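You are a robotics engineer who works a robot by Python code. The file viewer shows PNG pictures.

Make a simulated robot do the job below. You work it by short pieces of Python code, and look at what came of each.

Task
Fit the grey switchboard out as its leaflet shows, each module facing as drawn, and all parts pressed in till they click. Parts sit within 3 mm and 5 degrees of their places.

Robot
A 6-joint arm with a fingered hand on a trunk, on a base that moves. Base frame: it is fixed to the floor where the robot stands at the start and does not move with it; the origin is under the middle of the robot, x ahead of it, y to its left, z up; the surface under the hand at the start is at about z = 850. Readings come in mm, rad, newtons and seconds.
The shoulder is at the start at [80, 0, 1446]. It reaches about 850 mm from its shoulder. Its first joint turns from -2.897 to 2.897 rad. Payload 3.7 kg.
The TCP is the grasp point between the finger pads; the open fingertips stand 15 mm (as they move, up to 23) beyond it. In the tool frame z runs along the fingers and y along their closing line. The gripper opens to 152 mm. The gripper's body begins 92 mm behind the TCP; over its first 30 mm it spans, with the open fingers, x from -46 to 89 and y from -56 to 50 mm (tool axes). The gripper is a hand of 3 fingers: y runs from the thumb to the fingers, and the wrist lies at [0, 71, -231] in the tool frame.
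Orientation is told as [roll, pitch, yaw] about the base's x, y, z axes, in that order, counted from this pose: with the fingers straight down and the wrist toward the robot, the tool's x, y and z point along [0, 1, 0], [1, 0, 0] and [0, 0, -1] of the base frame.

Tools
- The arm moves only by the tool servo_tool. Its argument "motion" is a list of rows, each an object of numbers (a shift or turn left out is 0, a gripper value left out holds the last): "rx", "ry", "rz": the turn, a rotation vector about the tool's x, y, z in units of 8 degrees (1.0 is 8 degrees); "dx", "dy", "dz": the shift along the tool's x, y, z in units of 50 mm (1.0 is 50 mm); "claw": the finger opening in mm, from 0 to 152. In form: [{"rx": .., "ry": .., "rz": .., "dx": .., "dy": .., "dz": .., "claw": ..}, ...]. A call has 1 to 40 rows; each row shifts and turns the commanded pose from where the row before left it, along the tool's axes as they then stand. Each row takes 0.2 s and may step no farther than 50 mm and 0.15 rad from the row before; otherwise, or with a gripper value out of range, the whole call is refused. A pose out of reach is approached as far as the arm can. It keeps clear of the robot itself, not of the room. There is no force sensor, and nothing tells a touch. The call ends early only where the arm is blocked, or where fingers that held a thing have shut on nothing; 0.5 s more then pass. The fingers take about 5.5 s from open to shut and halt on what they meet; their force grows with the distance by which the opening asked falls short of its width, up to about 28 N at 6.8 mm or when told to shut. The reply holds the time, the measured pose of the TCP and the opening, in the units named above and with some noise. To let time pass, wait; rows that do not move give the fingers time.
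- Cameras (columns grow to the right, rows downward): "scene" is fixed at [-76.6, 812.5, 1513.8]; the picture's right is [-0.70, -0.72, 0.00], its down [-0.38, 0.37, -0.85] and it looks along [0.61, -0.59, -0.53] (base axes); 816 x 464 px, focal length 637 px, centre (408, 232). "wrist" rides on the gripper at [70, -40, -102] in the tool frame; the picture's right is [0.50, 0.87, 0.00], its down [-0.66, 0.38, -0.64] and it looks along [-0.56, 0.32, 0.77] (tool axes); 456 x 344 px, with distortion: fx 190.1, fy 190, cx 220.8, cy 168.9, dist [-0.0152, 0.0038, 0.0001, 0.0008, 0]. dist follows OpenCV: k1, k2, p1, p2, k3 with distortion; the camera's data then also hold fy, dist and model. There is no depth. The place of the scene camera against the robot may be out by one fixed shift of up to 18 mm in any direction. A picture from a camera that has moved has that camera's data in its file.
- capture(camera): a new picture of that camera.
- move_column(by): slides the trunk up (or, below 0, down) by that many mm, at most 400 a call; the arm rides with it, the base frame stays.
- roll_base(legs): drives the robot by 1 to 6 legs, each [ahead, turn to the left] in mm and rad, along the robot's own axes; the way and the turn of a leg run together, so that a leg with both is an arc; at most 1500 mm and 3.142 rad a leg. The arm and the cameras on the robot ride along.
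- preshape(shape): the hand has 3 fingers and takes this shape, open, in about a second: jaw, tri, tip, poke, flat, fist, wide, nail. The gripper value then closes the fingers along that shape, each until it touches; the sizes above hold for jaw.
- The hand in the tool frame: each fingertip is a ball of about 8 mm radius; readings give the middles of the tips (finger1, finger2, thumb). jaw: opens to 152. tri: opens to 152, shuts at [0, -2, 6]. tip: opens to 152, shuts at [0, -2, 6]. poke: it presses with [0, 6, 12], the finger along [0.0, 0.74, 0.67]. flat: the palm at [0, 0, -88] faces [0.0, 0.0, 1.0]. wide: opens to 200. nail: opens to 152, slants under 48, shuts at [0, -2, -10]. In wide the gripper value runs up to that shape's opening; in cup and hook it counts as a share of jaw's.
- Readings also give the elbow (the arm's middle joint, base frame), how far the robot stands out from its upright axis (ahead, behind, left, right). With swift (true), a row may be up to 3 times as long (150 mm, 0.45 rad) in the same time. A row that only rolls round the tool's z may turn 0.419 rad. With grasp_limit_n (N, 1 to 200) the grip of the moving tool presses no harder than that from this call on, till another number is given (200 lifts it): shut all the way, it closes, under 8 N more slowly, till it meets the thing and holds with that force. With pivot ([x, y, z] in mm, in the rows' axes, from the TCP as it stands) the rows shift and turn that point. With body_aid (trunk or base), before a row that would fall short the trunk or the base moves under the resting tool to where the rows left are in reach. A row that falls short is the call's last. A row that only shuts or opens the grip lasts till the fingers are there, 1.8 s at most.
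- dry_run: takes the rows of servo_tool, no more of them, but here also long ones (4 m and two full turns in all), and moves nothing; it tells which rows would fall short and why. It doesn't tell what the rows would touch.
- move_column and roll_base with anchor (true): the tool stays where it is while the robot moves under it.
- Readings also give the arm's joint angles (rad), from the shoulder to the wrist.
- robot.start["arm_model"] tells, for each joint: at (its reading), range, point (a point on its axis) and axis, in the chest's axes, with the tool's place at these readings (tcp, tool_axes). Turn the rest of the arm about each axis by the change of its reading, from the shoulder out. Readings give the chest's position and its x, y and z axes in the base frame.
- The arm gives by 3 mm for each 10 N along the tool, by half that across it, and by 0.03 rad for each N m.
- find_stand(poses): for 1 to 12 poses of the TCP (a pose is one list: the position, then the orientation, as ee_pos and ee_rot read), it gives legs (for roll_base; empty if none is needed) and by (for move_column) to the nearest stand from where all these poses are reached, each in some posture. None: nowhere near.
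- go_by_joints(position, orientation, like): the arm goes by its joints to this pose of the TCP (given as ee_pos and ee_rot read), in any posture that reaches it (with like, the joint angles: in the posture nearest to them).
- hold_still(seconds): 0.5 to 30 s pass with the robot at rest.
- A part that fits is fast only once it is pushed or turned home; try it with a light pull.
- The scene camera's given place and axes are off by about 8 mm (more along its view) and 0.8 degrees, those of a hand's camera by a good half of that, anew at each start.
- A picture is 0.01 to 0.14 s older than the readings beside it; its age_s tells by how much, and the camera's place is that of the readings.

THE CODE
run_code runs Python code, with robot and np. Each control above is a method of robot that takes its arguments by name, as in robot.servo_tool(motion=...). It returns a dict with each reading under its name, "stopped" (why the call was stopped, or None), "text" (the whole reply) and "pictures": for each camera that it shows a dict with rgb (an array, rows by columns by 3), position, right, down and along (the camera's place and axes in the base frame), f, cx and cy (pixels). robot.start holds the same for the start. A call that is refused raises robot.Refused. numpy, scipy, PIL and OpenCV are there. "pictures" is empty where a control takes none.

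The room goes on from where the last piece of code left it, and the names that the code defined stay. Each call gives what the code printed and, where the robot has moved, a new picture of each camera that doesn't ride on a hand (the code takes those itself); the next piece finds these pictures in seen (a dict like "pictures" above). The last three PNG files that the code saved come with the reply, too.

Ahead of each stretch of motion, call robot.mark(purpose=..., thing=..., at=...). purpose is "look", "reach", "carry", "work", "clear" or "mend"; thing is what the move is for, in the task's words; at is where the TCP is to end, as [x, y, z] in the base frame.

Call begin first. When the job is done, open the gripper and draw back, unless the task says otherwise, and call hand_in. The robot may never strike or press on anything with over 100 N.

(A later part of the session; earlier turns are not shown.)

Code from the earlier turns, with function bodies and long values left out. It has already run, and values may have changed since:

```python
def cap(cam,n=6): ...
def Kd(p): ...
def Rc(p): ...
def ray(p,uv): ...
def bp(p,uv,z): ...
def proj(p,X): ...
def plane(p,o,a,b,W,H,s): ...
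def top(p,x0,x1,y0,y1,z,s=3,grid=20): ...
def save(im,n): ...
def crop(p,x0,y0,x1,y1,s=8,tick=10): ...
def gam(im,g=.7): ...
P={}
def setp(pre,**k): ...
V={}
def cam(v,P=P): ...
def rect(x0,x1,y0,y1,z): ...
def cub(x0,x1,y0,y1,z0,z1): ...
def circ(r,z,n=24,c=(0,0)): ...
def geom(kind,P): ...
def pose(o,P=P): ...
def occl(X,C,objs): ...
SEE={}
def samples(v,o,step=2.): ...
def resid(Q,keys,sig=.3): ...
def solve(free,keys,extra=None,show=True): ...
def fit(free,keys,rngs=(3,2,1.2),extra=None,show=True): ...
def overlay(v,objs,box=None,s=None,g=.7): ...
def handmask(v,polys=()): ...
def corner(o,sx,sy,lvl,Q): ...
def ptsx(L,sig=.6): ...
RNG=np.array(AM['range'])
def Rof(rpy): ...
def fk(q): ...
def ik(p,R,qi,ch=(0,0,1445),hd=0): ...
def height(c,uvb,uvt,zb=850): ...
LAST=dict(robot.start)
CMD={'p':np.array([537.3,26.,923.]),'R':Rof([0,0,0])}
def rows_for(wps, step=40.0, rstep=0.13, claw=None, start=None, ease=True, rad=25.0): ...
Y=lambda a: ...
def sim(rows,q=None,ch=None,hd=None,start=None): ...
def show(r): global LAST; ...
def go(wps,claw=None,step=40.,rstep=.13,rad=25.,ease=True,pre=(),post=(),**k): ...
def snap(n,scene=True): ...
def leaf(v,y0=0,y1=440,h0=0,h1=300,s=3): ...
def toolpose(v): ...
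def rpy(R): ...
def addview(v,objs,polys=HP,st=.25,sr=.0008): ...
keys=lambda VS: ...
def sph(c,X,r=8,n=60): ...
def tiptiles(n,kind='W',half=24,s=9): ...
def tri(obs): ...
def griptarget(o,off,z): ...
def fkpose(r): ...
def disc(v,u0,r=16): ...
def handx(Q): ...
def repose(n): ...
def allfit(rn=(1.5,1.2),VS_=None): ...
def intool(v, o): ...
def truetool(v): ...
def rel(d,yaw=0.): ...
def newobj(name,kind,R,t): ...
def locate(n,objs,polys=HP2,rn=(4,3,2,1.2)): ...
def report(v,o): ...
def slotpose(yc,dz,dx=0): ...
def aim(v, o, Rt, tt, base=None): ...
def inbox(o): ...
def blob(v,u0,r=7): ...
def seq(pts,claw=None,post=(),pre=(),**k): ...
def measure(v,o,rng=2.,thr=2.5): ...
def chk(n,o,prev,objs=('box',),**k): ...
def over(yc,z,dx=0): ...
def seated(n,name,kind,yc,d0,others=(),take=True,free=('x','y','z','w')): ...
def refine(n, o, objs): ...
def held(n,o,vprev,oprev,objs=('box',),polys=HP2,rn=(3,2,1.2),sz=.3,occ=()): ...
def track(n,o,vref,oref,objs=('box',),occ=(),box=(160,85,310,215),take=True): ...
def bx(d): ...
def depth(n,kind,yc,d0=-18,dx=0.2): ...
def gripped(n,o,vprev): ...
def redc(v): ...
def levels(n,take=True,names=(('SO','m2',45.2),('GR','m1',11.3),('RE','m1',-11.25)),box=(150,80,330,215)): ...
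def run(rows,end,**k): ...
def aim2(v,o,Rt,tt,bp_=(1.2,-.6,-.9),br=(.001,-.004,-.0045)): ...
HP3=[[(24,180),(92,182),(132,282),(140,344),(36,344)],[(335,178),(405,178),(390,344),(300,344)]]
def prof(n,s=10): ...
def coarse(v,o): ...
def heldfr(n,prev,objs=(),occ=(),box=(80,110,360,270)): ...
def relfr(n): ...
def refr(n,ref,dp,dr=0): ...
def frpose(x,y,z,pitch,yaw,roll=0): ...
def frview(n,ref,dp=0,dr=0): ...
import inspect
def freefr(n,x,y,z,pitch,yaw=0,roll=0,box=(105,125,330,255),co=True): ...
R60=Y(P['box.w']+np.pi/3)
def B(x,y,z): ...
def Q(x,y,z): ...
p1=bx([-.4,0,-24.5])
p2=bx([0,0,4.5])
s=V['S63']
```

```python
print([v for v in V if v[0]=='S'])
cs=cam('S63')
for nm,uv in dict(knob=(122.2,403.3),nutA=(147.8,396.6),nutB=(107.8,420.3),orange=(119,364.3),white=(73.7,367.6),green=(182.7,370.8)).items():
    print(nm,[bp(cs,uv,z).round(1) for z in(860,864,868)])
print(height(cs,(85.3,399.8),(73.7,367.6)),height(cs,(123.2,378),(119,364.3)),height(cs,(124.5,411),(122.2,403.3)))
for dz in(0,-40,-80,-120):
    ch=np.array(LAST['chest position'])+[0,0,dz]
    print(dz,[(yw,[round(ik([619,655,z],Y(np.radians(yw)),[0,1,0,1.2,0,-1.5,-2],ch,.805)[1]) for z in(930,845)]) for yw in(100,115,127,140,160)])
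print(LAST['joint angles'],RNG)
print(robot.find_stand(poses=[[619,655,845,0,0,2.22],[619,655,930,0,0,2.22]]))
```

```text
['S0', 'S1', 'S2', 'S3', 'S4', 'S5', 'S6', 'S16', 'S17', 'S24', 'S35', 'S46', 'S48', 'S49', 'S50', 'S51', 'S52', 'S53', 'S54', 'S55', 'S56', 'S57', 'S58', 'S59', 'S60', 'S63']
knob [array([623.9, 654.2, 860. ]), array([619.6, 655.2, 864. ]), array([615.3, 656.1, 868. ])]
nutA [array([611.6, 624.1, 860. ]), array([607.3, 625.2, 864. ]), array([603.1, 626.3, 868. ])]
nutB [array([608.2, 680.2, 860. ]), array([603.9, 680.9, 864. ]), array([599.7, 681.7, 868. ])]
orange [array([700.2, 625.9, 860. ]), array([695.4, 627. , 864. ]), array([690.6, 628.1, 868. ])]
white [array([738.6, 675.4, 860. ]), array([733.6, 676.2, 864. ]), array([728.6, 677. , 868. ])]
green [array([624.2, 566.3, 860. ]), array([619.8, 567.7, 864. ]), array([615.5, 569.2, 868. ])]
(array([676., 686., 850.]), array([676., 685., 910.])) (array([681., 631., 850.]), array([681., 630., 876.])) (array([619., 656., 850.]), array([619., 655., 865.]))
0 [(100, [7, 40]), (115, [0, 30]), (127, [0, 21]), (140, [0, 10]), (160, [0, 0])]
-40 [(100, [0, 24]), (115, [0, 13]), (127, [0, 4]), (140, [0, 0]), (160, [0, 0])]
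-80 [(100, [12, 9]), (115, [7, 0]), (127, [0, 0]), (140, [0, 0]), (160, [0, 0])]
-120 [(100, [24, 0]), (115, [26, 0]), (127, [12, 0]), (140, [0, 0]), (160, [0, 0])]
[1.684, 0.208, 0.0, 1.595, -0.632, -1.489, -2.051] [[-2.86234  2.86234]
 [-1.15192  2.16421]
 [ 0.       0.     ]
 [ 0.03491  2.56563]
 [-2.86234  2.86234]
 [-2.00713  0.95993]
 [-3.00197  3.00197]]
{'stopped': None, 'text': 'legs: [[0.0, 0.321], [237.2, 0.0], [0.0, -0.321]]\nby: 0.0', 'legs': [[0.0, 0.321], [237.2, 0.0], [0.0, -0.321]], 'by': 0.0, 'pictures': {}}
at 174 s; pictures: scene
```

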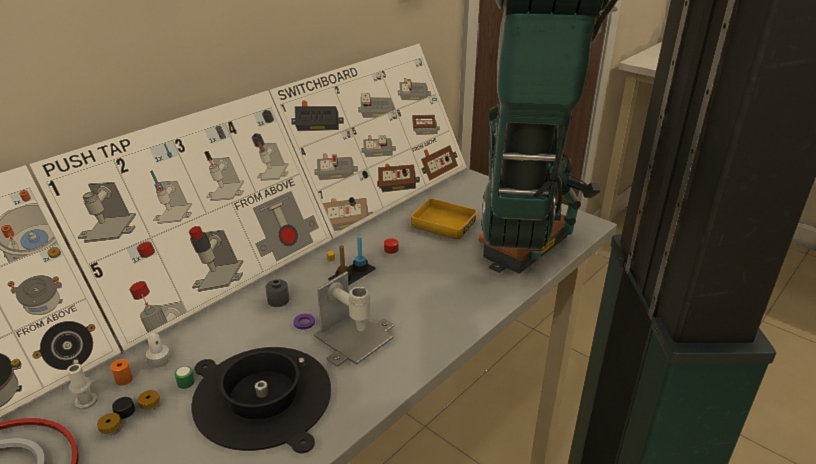

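```python
st={'p':Q(-17.4,0,45),'R':R60}
KY=np.radians(127)
route=[((530,20,985),Y(1.45)),((622,215,985),Y(1.95)),((660,400,965),Y(2.12)),((619,655,945),Y(KY))]
rows,end=rows_for(route,step=42,start=st,rad=60)
print(sim(rows,start=st))
r0,_=rows_for([(st['p'],R60)],step=42)
r2,_=rows_for([((619,655,845),None)],step=25,start=end,ease=False)
print(robot.dry_run(motion=r0+rows+r2)['text'])
print(robot.start['text'][:1500])
```

```text
([(0, 1.78, -1.63), (0, 1.89, -1.69), (0, 1.98, -1.74), (0, 2.03, -1.78), (0, 2.07, -1.8), (0, 2.07, -1.82), (0, 2.07, -1.83), (0, 2.04, -1.84), (0, 2.01, -1.85), (0, 1.96, -1.86), (0, 1.89, -1.87), (0, 1.81, -1.88), (0, 1.72, -1.88), (0, 1.64, -1.89), (0, 1.55, -1.91), (0, 1.44, -1.91), (0, 1.31, -1.9), (0, 1.15, -1.88), (0, 0.93, -1.82), (0, 0.79, -1.78)], array([-0.14738345,  0.79505291,  0.        ,  0.78946222, -0.67649985,
       -1.77705199, -1.34164214]))
would fall short: row 24, 25 (row 24: the arm is stretched; short by 24.0 mm and 0.0 rad; the last pose is in reach with the trunk moved by -50.0 mm; with body_aid the robot looks for a place from which the rows are in reach)
fingertips at the last pose, as now bent (base frame): [[557.0, 648.0, 837.0], [647.0, 720.0, 837.0], [658.0, 604.0, 836.0]]
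time_s: 0.0
ee_pos: [537.0, 25.8, 922.3]
ee_rot: [0.0, -0.002, 0.001]
width: 151.7
shape: jaw
fingertips: [[72.8, 42.2, 6.7], [-73.4, 41.8, 5.8], [0.5, -84.0, 5.8]]
joint angles: [-0.049, 0.876, 0.0, 0.436, 0.035, -2.011, 0.052]
elbow: [361.1, 15.0, 1254.7]
trunk travel left (down, up): [-806.0, 34.0]
robot x, y, heading: [-0.8, -2.4, 0.001]
stands out: [660.0, 268.0, 304.0, 304.0]
chest position: [0.6, -0.0, 1444.6]
chest axes: [[1.0, 0.0, 0.0], [0.0, 1.0, 0.0], [0.0, 0.0, 1.0]]
at 174 s; pictures: scene
```

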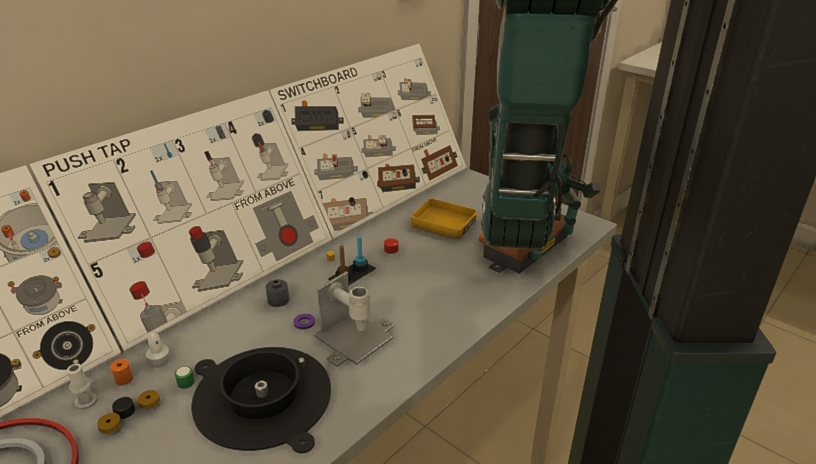

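```python
p0=bx([0,0,-4.5])
route=[(Q(-17.4,0,55),R60),((560,120,968),Y(1.7)),((615,380,966),Y(2.15)),((619,655,950),Y(KY))]
st={'p':p0,'R':R60}
rows,end=rows_for(route,step=42,start=st,rad=40)
o,_=sim(rows,start=st);print(o)
assert max(e for e,_,_ in o)==0 and min(j for _,_,j in o)>-1.96
robot.mark(purpose='clear',thing='cover frame',at=[float(x) for x in p0])
seq([(p0,None,4.5)],post=[{'claw':136}],grasp_limit_n=200)
print(LAST['width'])
assert LAST['width']>132
for r in rows[2:]: r['claw']=36.
robot.mark(purpose='reach',thing='knob',at=[619,655,950])
run(rows,end)
snap(74,True)
s=V['S74'];save(gam(crop(s,465,185,595,280,10,10),.8),'s.png')
```

```text
[(0, 1.66, -1.55), (0, 1.8, -1.64), (0, 1.9, -1.68), (0, 1.98, -1.7), (0, 2.04, -1.73), (0, 2.08, -1.76), (0, 2.1, -1.79), (0, 2.11, -1.82), (0, 2.1, -1.86), (0, 2.07, -1.88), (0, 2.03, -1.9), (0, 1.97, -1.91), (0, 1.89, -1.92), (0, 1.8, -1.94), (0, 1.69, -1.96), (0, 1.56, -1.96), (0, 1.41, -1.94), (0, 1.22, -1.91), (0, 0.98, -1.85), (0, 0.81, -1.79)]
Traceback (most recent call last):
  File "code99", line 6, in <module>
    assert max(e for e,_,_ in o)==0 and min(j for _,_,j in o)>-1.96
           ^^^^^^^^^^^^^^^^^^^^^^^^^^^^^^^^^^^^^^^^^^^^^^^^^^^^^^^^
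AssertionError
at 174 s; pictures: none, as the robot has not moved
```

```python
route=[(Q(-17.4,0,55),R60),((570,120,968),Y(1.7)),((640,380,964),Y(2.15)),((619,655,950),Y(KY))]
rows,end=rows_for(route,step=42,start=st,rad=40)
o,_=sim(rows,start=st);print(o)
assert max(e for e,_,_ in o)==0 and min(j for _,_,j in o)>-1.96
robot.mark(purpose='clear',thing='cover frame',at=[float(x) for x in p0])
seq([(p0,None,4.5)],post=[{'claw':136}],grasp_limit_n=200)
print(LAST['width'])
assert LAST['width']>130
for r in rows[2:]: r['claw']=36.
robot.mark(purpose='reach',thing='knob',at=[619,655,950])
run(rows,end)
snap(74,True)
s=V['S74'];save(gam(crop(s,465,185,595,280,10,10),.8),'s.png')
```

```text
[(0, 1.66, -1.55), (0, 1.8, -1.65), (0, 1.89, -1.68), (0, 1.96, -1.71), (0, 2.01, -1.73), (0, 2.05, -1.76), (0, 2.06, -1.79), (0, 2.06, -1.82), (0, 2.05, -1.84), (0, 2.01, -1.86), (0, 1.96, -1.88), (0, 1.89, -1.88), (0, 1.81, -1.88), (0, 1.73, -1.9), (0, 1.63, -1.92), (0, 1.51, -1.93), (0, 1.37, -1.92), (0, 1.2, -1.9), (0, 0.97, -1.84), (0, 0.81, -1.79)]
{'stopped': None, 'time_s': 175.7, 'ee_pos': [471.2, -67.0, 889.3], 'ee_rot': [0.002, 0.003, 1.12], 'width': 137.2, 'fingertips': [[66.7, 39.0, 6.6], [-68.2, 37.4, 6.2], [0.8, -75.9, 5.9]], 'joint angles': [1.686, 0.208, 0.0, 1.59, -0.63, -1.484, -2.046], 'robot x, y, heading': [216.0, 227.1, 0.805], 'chest position': [213.5, 223.8, 1421.1]}
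cmd [471.8 -67.3 889.7]
137.2
{'stopped': None, 'time_s': 180.2, 'ee_pos': [618.3, 655.6, 951.5], 'ee_rot': [0.002, 0.001, 2.211], 'width': 35.6, 'fingertips': [[22.3, 12.9, -10.5], [-21.8, 13.5, -10.3], [1.0, -25.5, -9.8]], 'joint angles': [-0.147, 0.791, 0.0, 0.822, -0.679, -1.803, -1.358], 'robot x, y, heading': [216.0, 227.1, 0.805], 'chest position': [213.7, 223.8, 1421.1]}
cmd [619. 655. 950.] []
cam [ 587.2  582.7 1053.5] [-0.9186  0.3952  0.0036] [ 0.2514  0.5913 -0.7663]
at 180 s; pictures: scene, w.png, s.png
```

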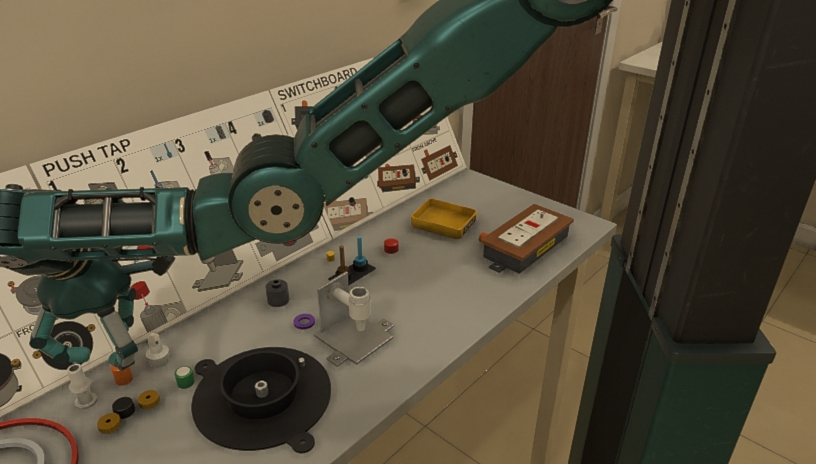

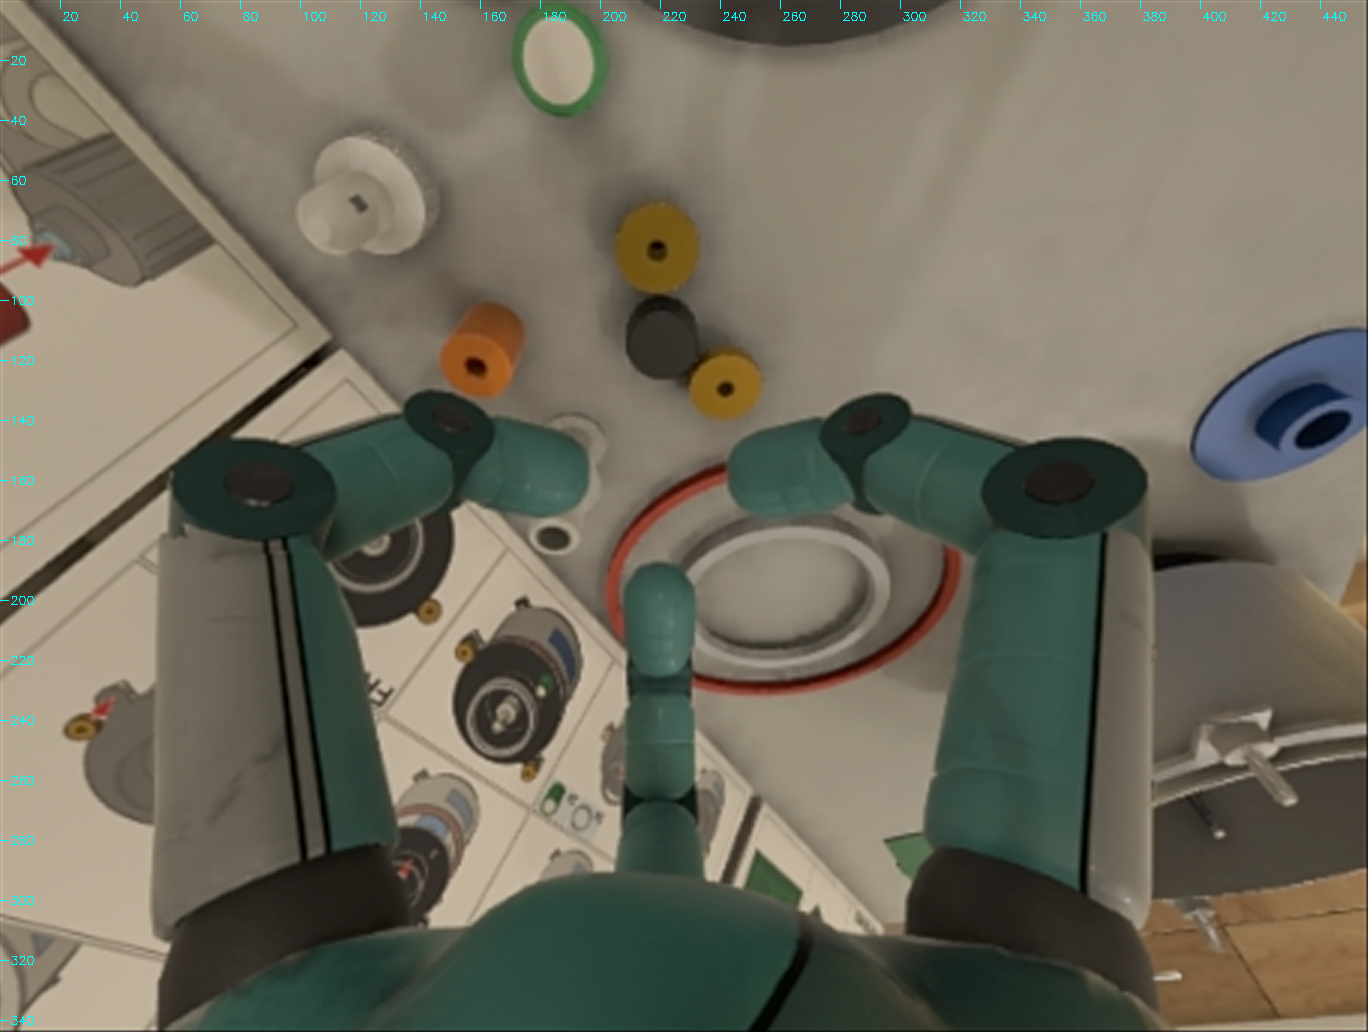

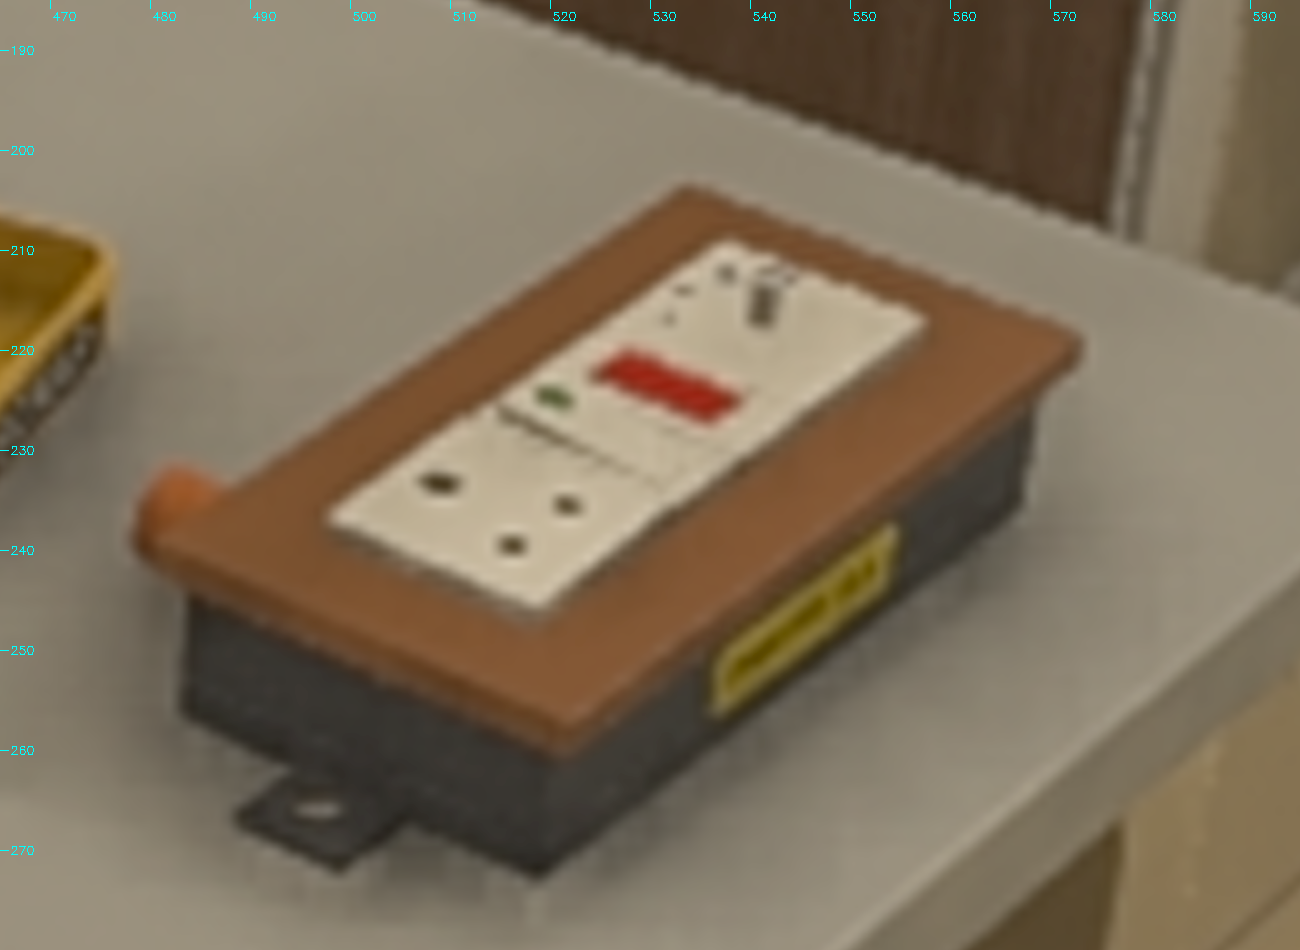

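```python
repose(74);addview('W74',[],HP3,st=.8,sr=.001);cw=cam('W74');cs=cam('S74')
save(gam(crop(V['W74'],195,60,265,145,12,10),.6),'a.png')
save(gam(top(cw,560,720,570,740,864,6,10),.7),'w.png')
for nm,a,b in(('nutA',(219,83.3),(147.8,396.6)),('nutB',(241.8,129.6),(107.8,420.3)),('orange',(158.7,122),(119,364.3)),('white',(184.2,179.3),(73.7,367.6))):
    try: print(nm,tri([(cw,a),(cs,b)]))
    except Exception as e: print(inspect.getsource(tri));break
```

```text
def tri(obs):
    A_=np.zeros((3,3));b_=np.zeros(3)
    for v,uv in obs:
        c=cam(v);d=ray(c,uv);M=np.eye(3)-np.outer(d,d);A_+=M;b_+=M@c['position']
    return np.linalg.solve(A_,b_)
at 180 s; pictures: a.png, w.png
```

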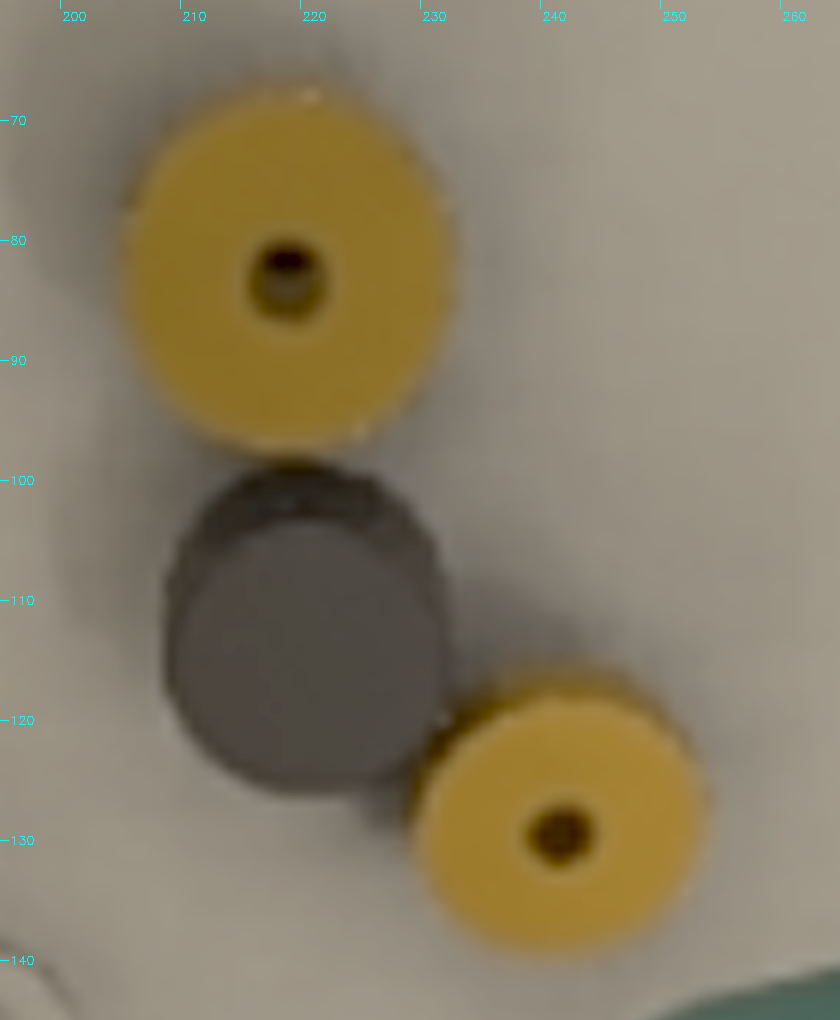

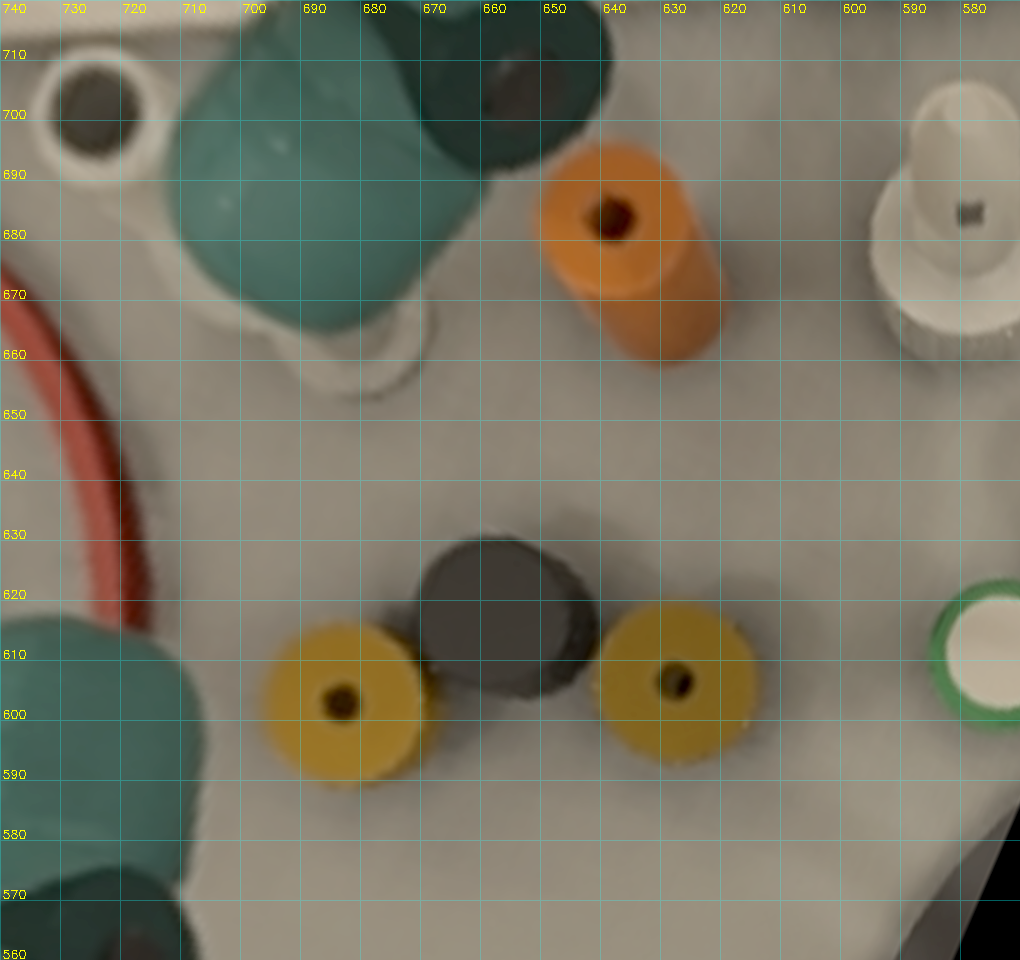

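```python
robot.mark(purpose='reach',thing='knob',at=[618,658,846])
r=robot.move_column(by=-70);show(r);print(r['text'][:300])
CMD['p']=CMD['p']+[0,0,-70]
snap(75,True);repose(75);addview('W75',[],HP3,st=.8,sr=.001)
save(gam(top(cam('W75'),580,660,610,710,864,10,10),.6),'a.png')
```

```text
{'stopped': None, 'time_s': 181.6, 'ee_pos': [619.3, 654.3, 881.7], 'ee_rot': [0.0, -0.001, 2.213], 'width': 35.6, 'fingertips': [[22.3, 12.9, -10.5], [-21.8, 13.5, -10.3], [1.0, -25.5, -9.8]], 'joint angles': [-0.145, 0.785, 0.0, 0.836, -0.681, -1.806, -1.365], 'robot x, y, heading': [216.0, 227.1, 0.805], 'chest position': [214.1, 224.1, 1350.9]}
time_s: 181.6
ee_pos: [619.3, 654.3, 881.7]
ee_rot: [0.0, -0.001, 2.213]
width: 35.6
shape: nail
fingertips: [[22.3, 12.9, -10.5], [-21.8, 13.5, -10.3], [1.0, -25.5, -9.8]]
joint angles: [-0.145, 0.785, 0.0, 0.836, -0.681, -1.806, -1.365]
elbow: [423.6, 496.9, 1134.8]
trunk travel left (down, up): [
cam [586.8 581.2 984.3] [-0.9189  0.3945  0.0018] [ 0.2527  0.5921 -0.7653]
at 182 s; pictures: scene, w.png, a.png
```

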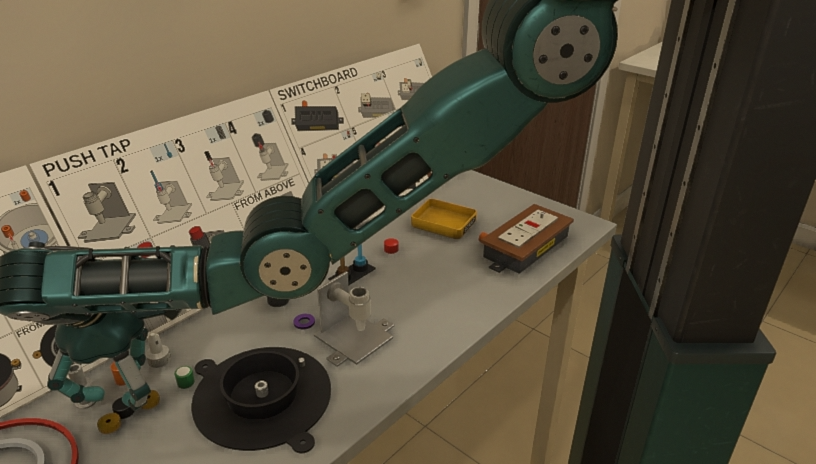

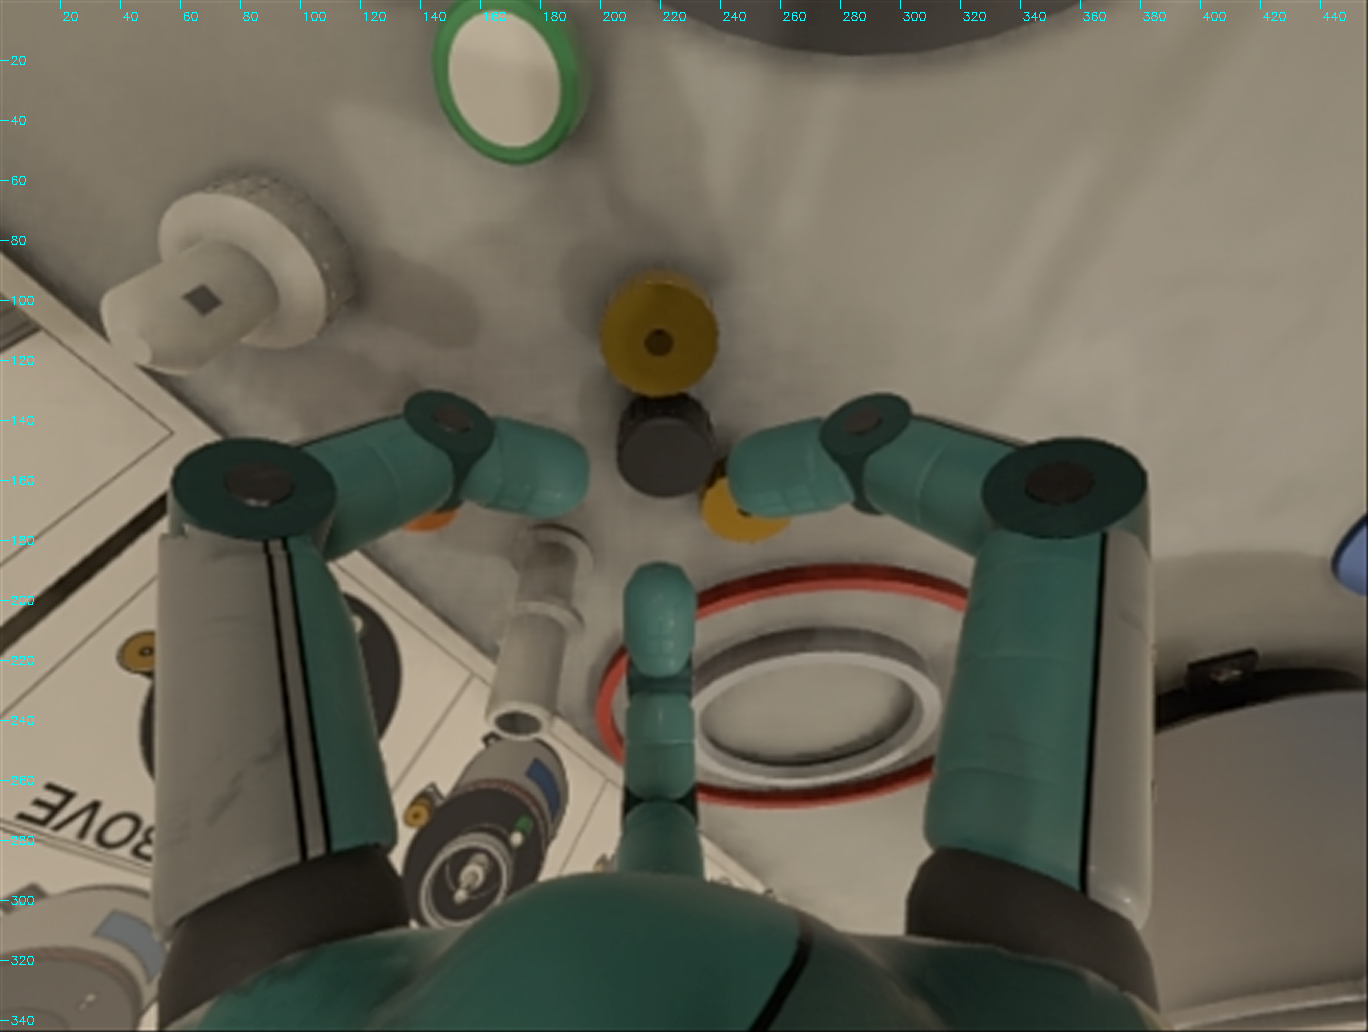

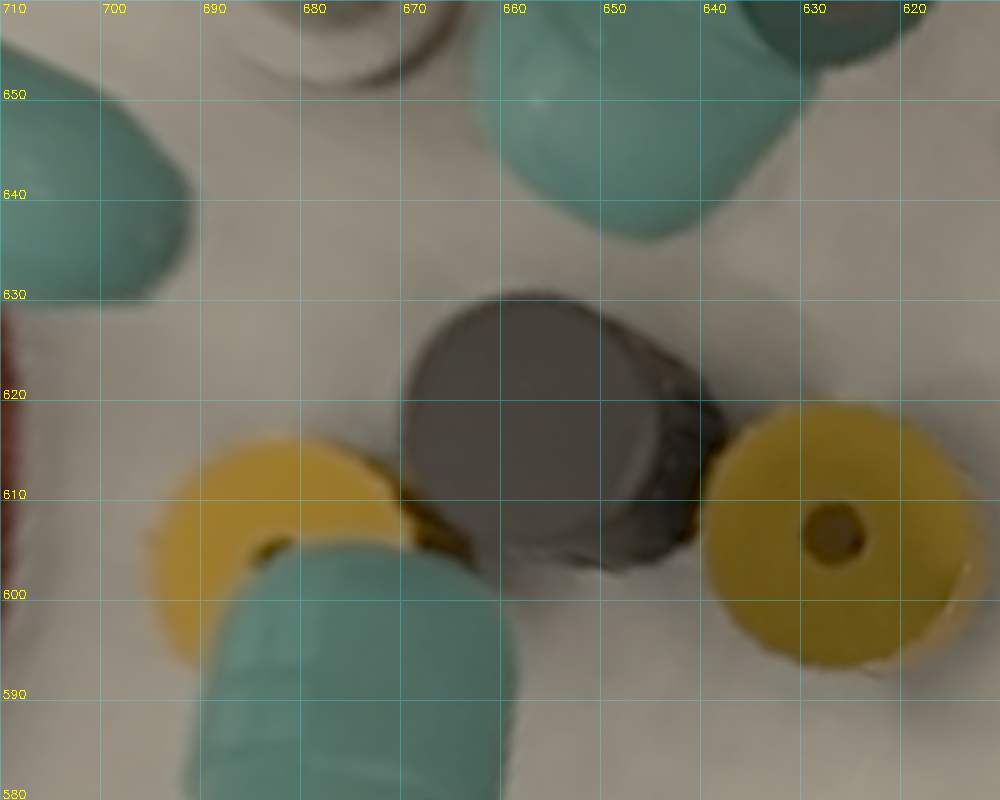

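```python
_geom0=geom
def cylbox(r,z0,z1): return [(-r*np.cos(a),r*np.cos(a),-r*np.sin(a),r*np.sin(a),z0,z1) for a in np.radians([10,22,34,45,56,68,80])]
def geom(kind,P):
    if kind=='knob': r=P['K.r'];return circ(r,0)+circ(r,P['K.h']),cylbox(r,0,P['K.h'])
    return _geom0(kind,P)
P['K.r']=13.;P['K.h']=14.
newobj('kn','knob',np.eye(3),[617.9,657.2,850]);
for v in('W74','W75'): SEE[v]=['kn']
p,R=toolpose('W75');print(p,rpy(R))
tgt=CMD['p']+np.array([617.9,657.2,849.3])-p
Rk=Y(np.radians(125.8))
print(sim(rows_for([(tgt,Rk)],step=10)[0]))
seq([(tgt+[0,0,20],Rk,13),(tgt+[0,0,4],Rk,8),(tgt,Rk,4)])
snap(76,False);repose(76);addview('W76',['kn'],HP3,st=.8,sr=.001);print(toolpose('W76')[0])
save(overlay('W76',['kn'],(170,120,270,220),10,.6),'a.png')
```

```text
[619.13334062 655.22404455 882.06977588] [ 2.13234249e-04 -1.17756453e-03  2.21342163e+00]
([(0, 0.82, -1.79), (0, 0.77, -1.76), (0, 0.71, -1.73), (0, 0.65, -1.7), (0, 0.61, -1.68)], array([-0.14886041,  0.82921188,  0.        ,  0.61223751, -0.65839816,
       -1.67845799, -1.23422368]))
{'stopped': None, 'time_s': 182.8, 'ee_pos': [617.8, 656.8, 848.6], 'ee_rot': [0.002, -0.001, 2.196], 'width': 35.6, 'fingertips': [[22.3, 12.9, -10.5], [-21.8, 13.5, -10.3], [1.0, -25.5, -9.8]], 'joint angles': [-0.148, 0.838, 0.0, 0.599, -0.656, -1.676, -1.232], 'robot x, y, heading': [216.0, 227.1, 0.805], 'chest position': [214.1, 224.2, 1350.9]}
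cmd [617.8 657.  847.2]
cam [585.3 583.8 949.7] [-0.9117  0.411   0.001 ] [ 0.264   0.5874 -0.7651]
[618.15560346 657.53755042 848.37673274]
at 183 s; pictures: scene, w.png, a.png
```

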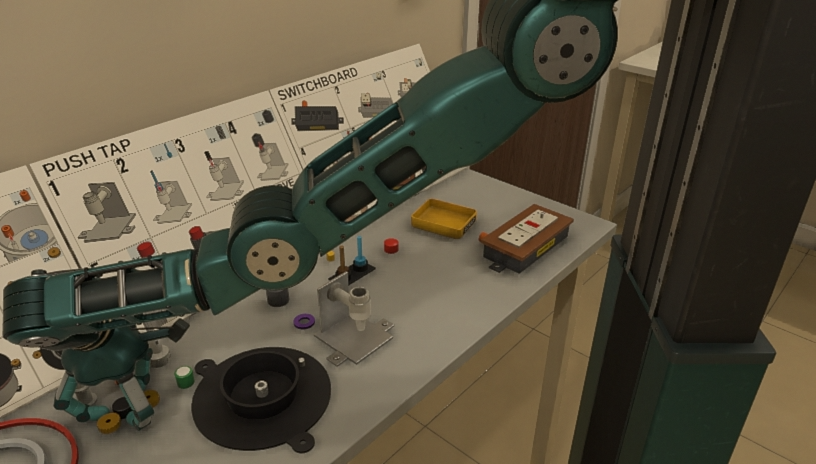

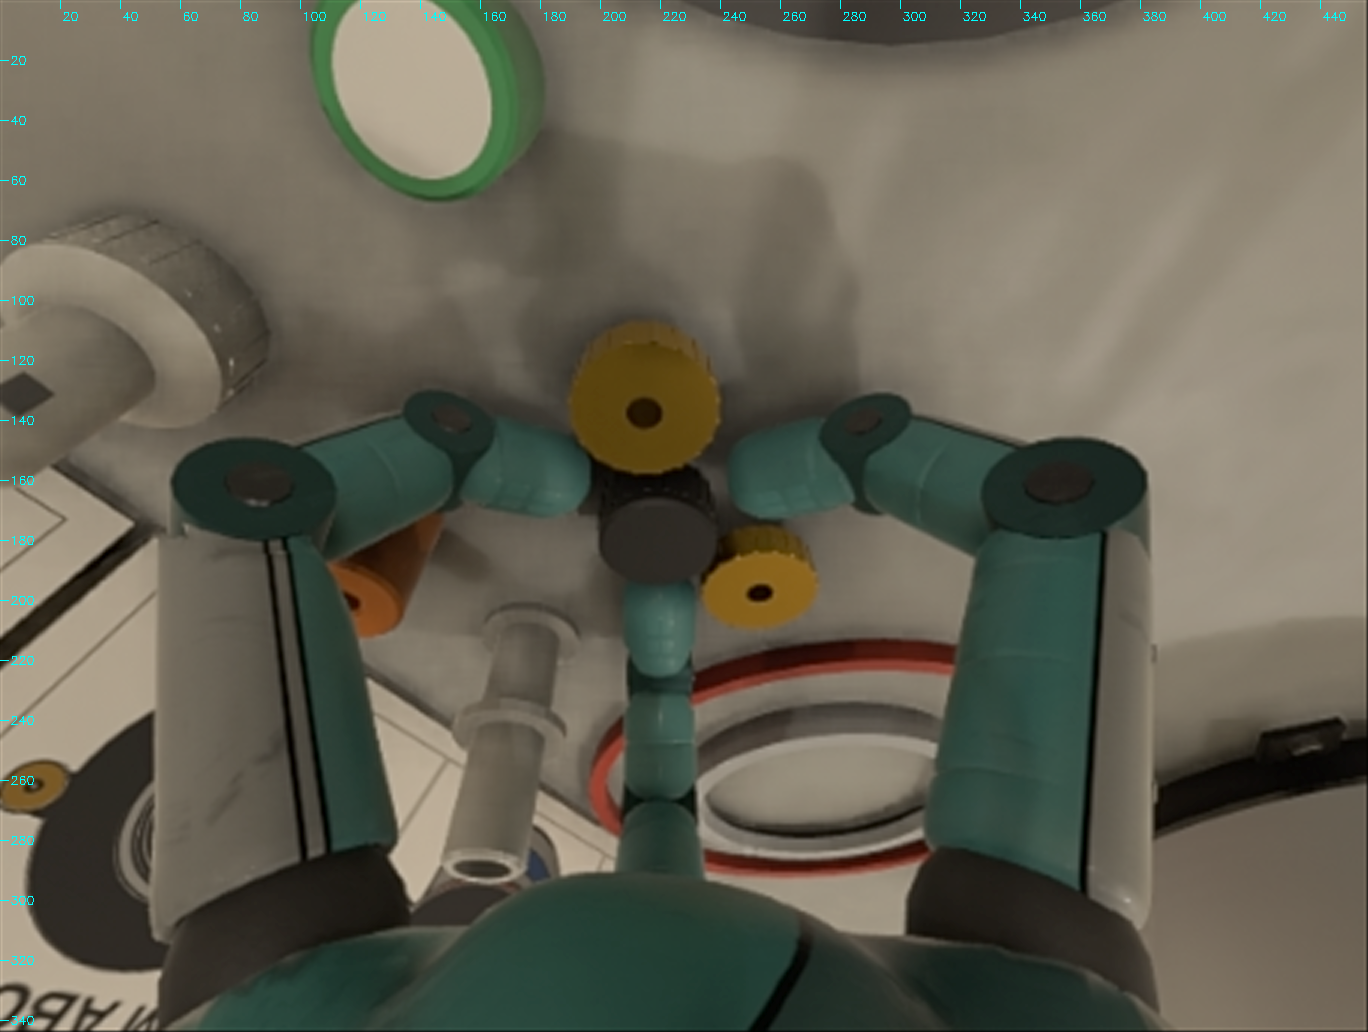

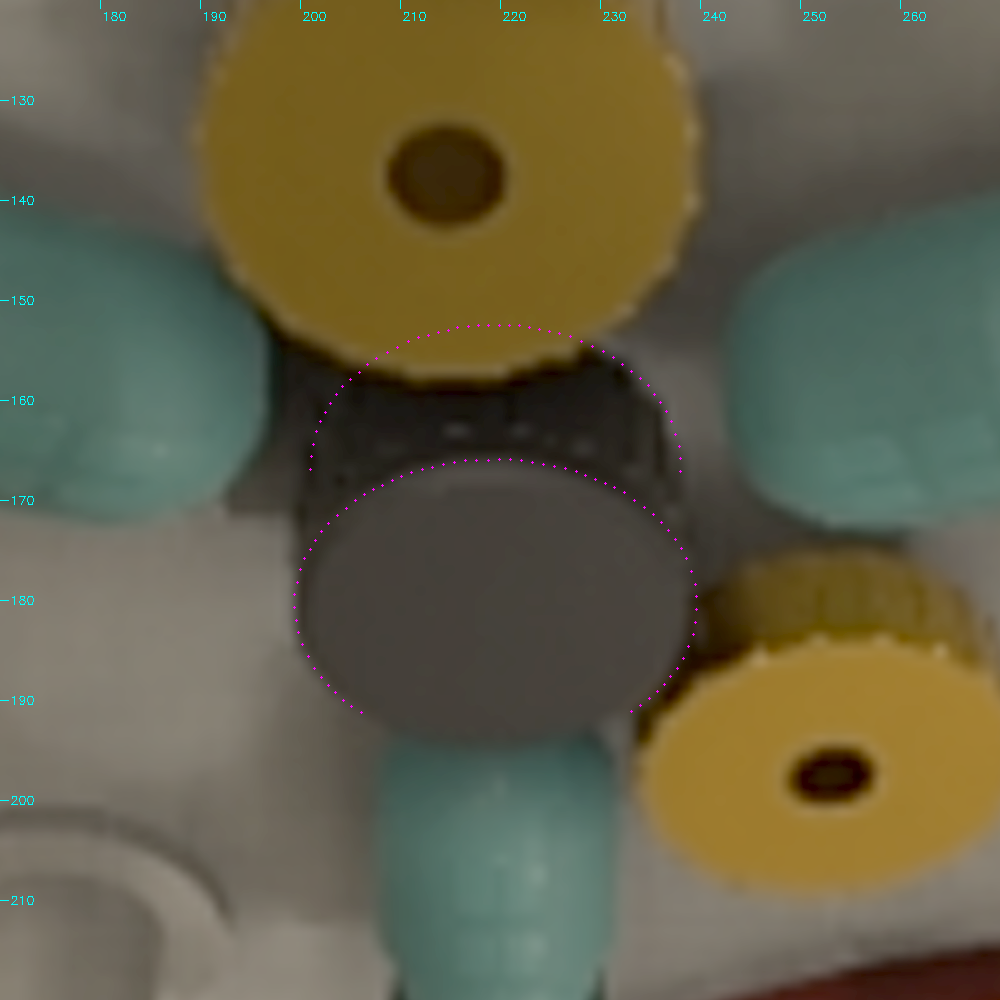

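```python
r=robot.servo_tool(motion=[{'claw':0},{}],grasp_limit_n=8);show(r)
snap(77,False);repose(77);addview('W77',['kn'],HP3,st=.8,sr=.001);print(toolpose('W77')[0])
save(overlay('W77',['kn'],(170,120,270,220),10,.6),'a.png')
```

```text
{'stopped': None, 'time_s': 184.1, 'ee_pos': [618.1, 656.8, 848.6], 'ee_rot': [0.002, -0.001, 2.196], 'width': 23.2, 'fingertips': [[15.6, 8.7, -10.6], [-15.5, 9.3, -11.4], [-0.3, -19.5, -11.0]], 'joint angles': [-0.148, 0.838, 0.0, 0.599, -0.656, -1.676, -1.232], 'robot x, y, heading': [216.0, 227.1, 0.805], 'chest position': [214.2, 224.2, 1350.9]}
cam [585.5 583.8 949.6] [-0.9116  0.4111  0.001 ] [ 0.2642  0.5877 -0.7648]
[618.34130808 657.54920945 848.35819274]
at 184 s; pictures: scene, w.png, a.png
```

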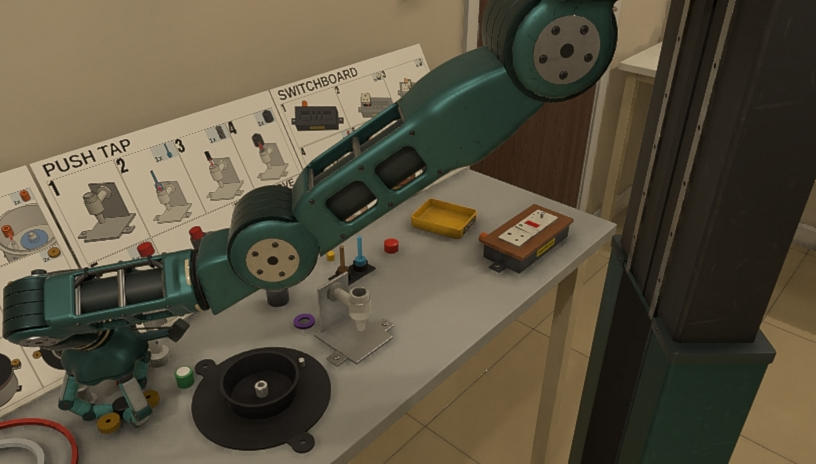

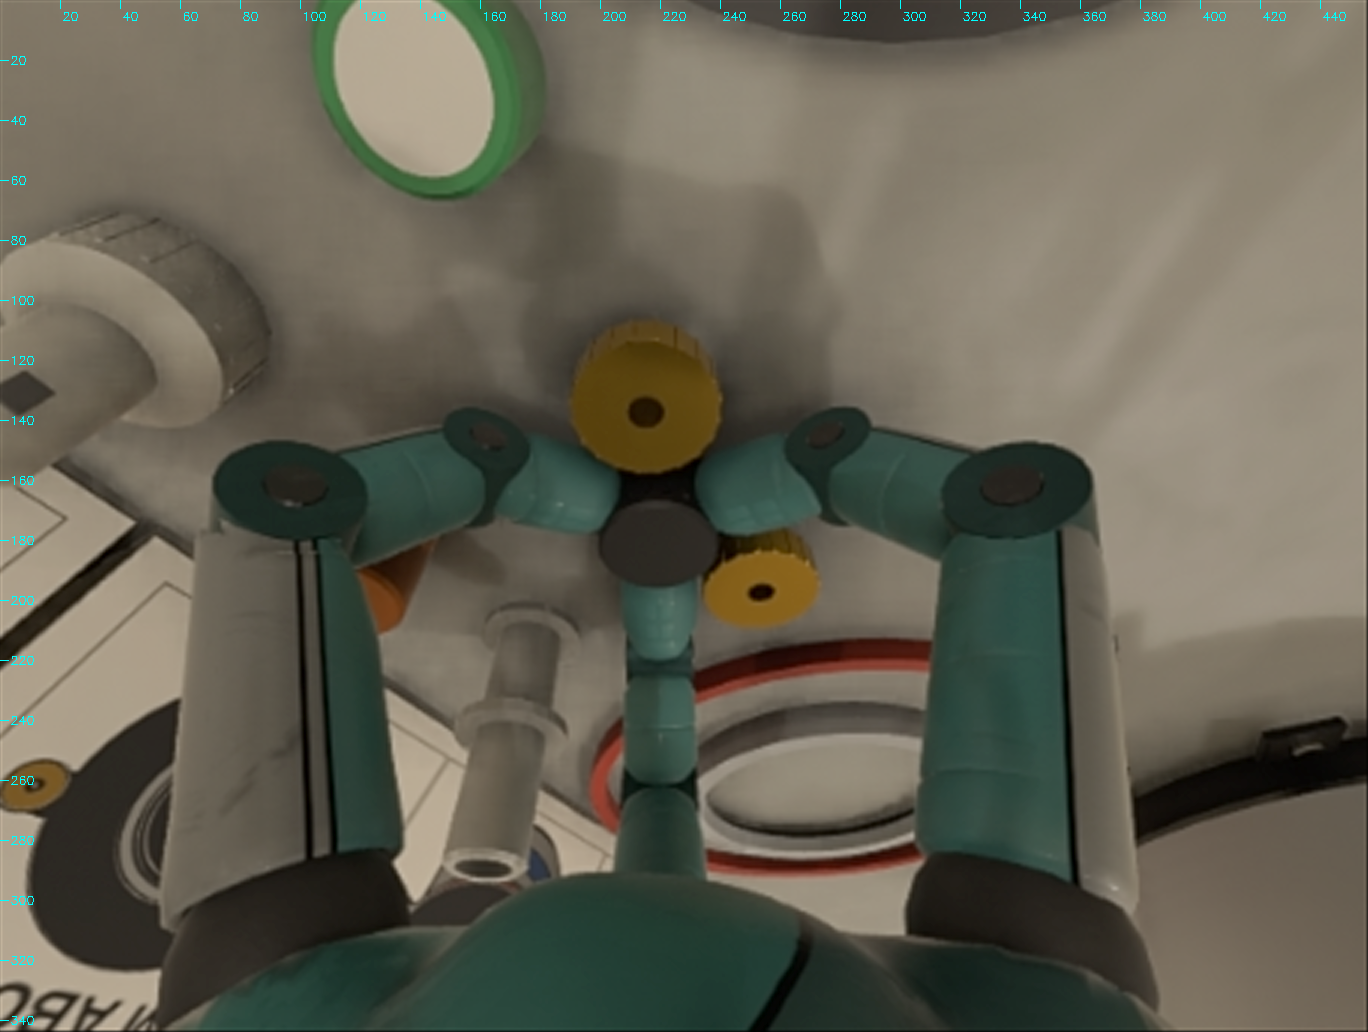

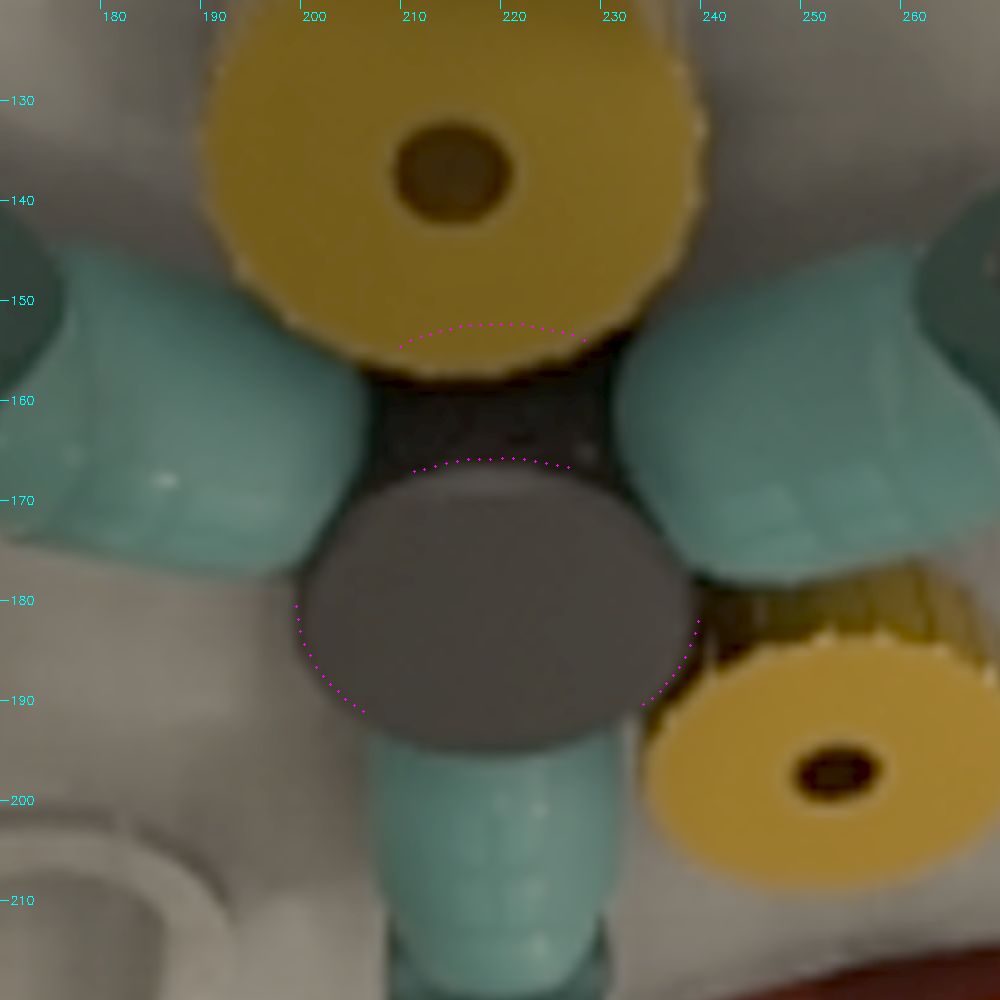

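```python
robot.mark(purpose='carry',thing='knob',at=[float(x) for x in B(.24,-44.4,11)])
seq([(CMD['p']+[0,0,32],None,8)])
snap(78,False);repose(78);addview('W78',[],HP3,st=.8,sr=.001)
save(gam(crop(V['W78'],170,120,270,220,10),.6),'a.png')
```

```text
{'stopped': None, 'time_s': 185.3, 'ee_pos': [618.0, 656.1, 881.0], 'ee_rot': [0.0, -0.001, 2.196], 'width': 22.8, 'fingertips': [[15.6, 8.7, -10.6], [-15.5, 9.3, -11.4], [-0.3, -19.5, -11.0]], 'joint angles': [-0.148, 0.798, 0.0, 0.805, -0.674, -1.805, -1.335], 'robot x, y, heading': [216.0, 227.1, 0.805], 'chest position': [214.1, 224.1, 1350.9]}
cmd [617.8 657.  879.2]
cam [584.7 583.5 983.1] [-0.9115  0.4112  0.0022] [ 0.263   0.5871 -0.7655]
at 185 s; pictures: scene, w.png, a.png
```

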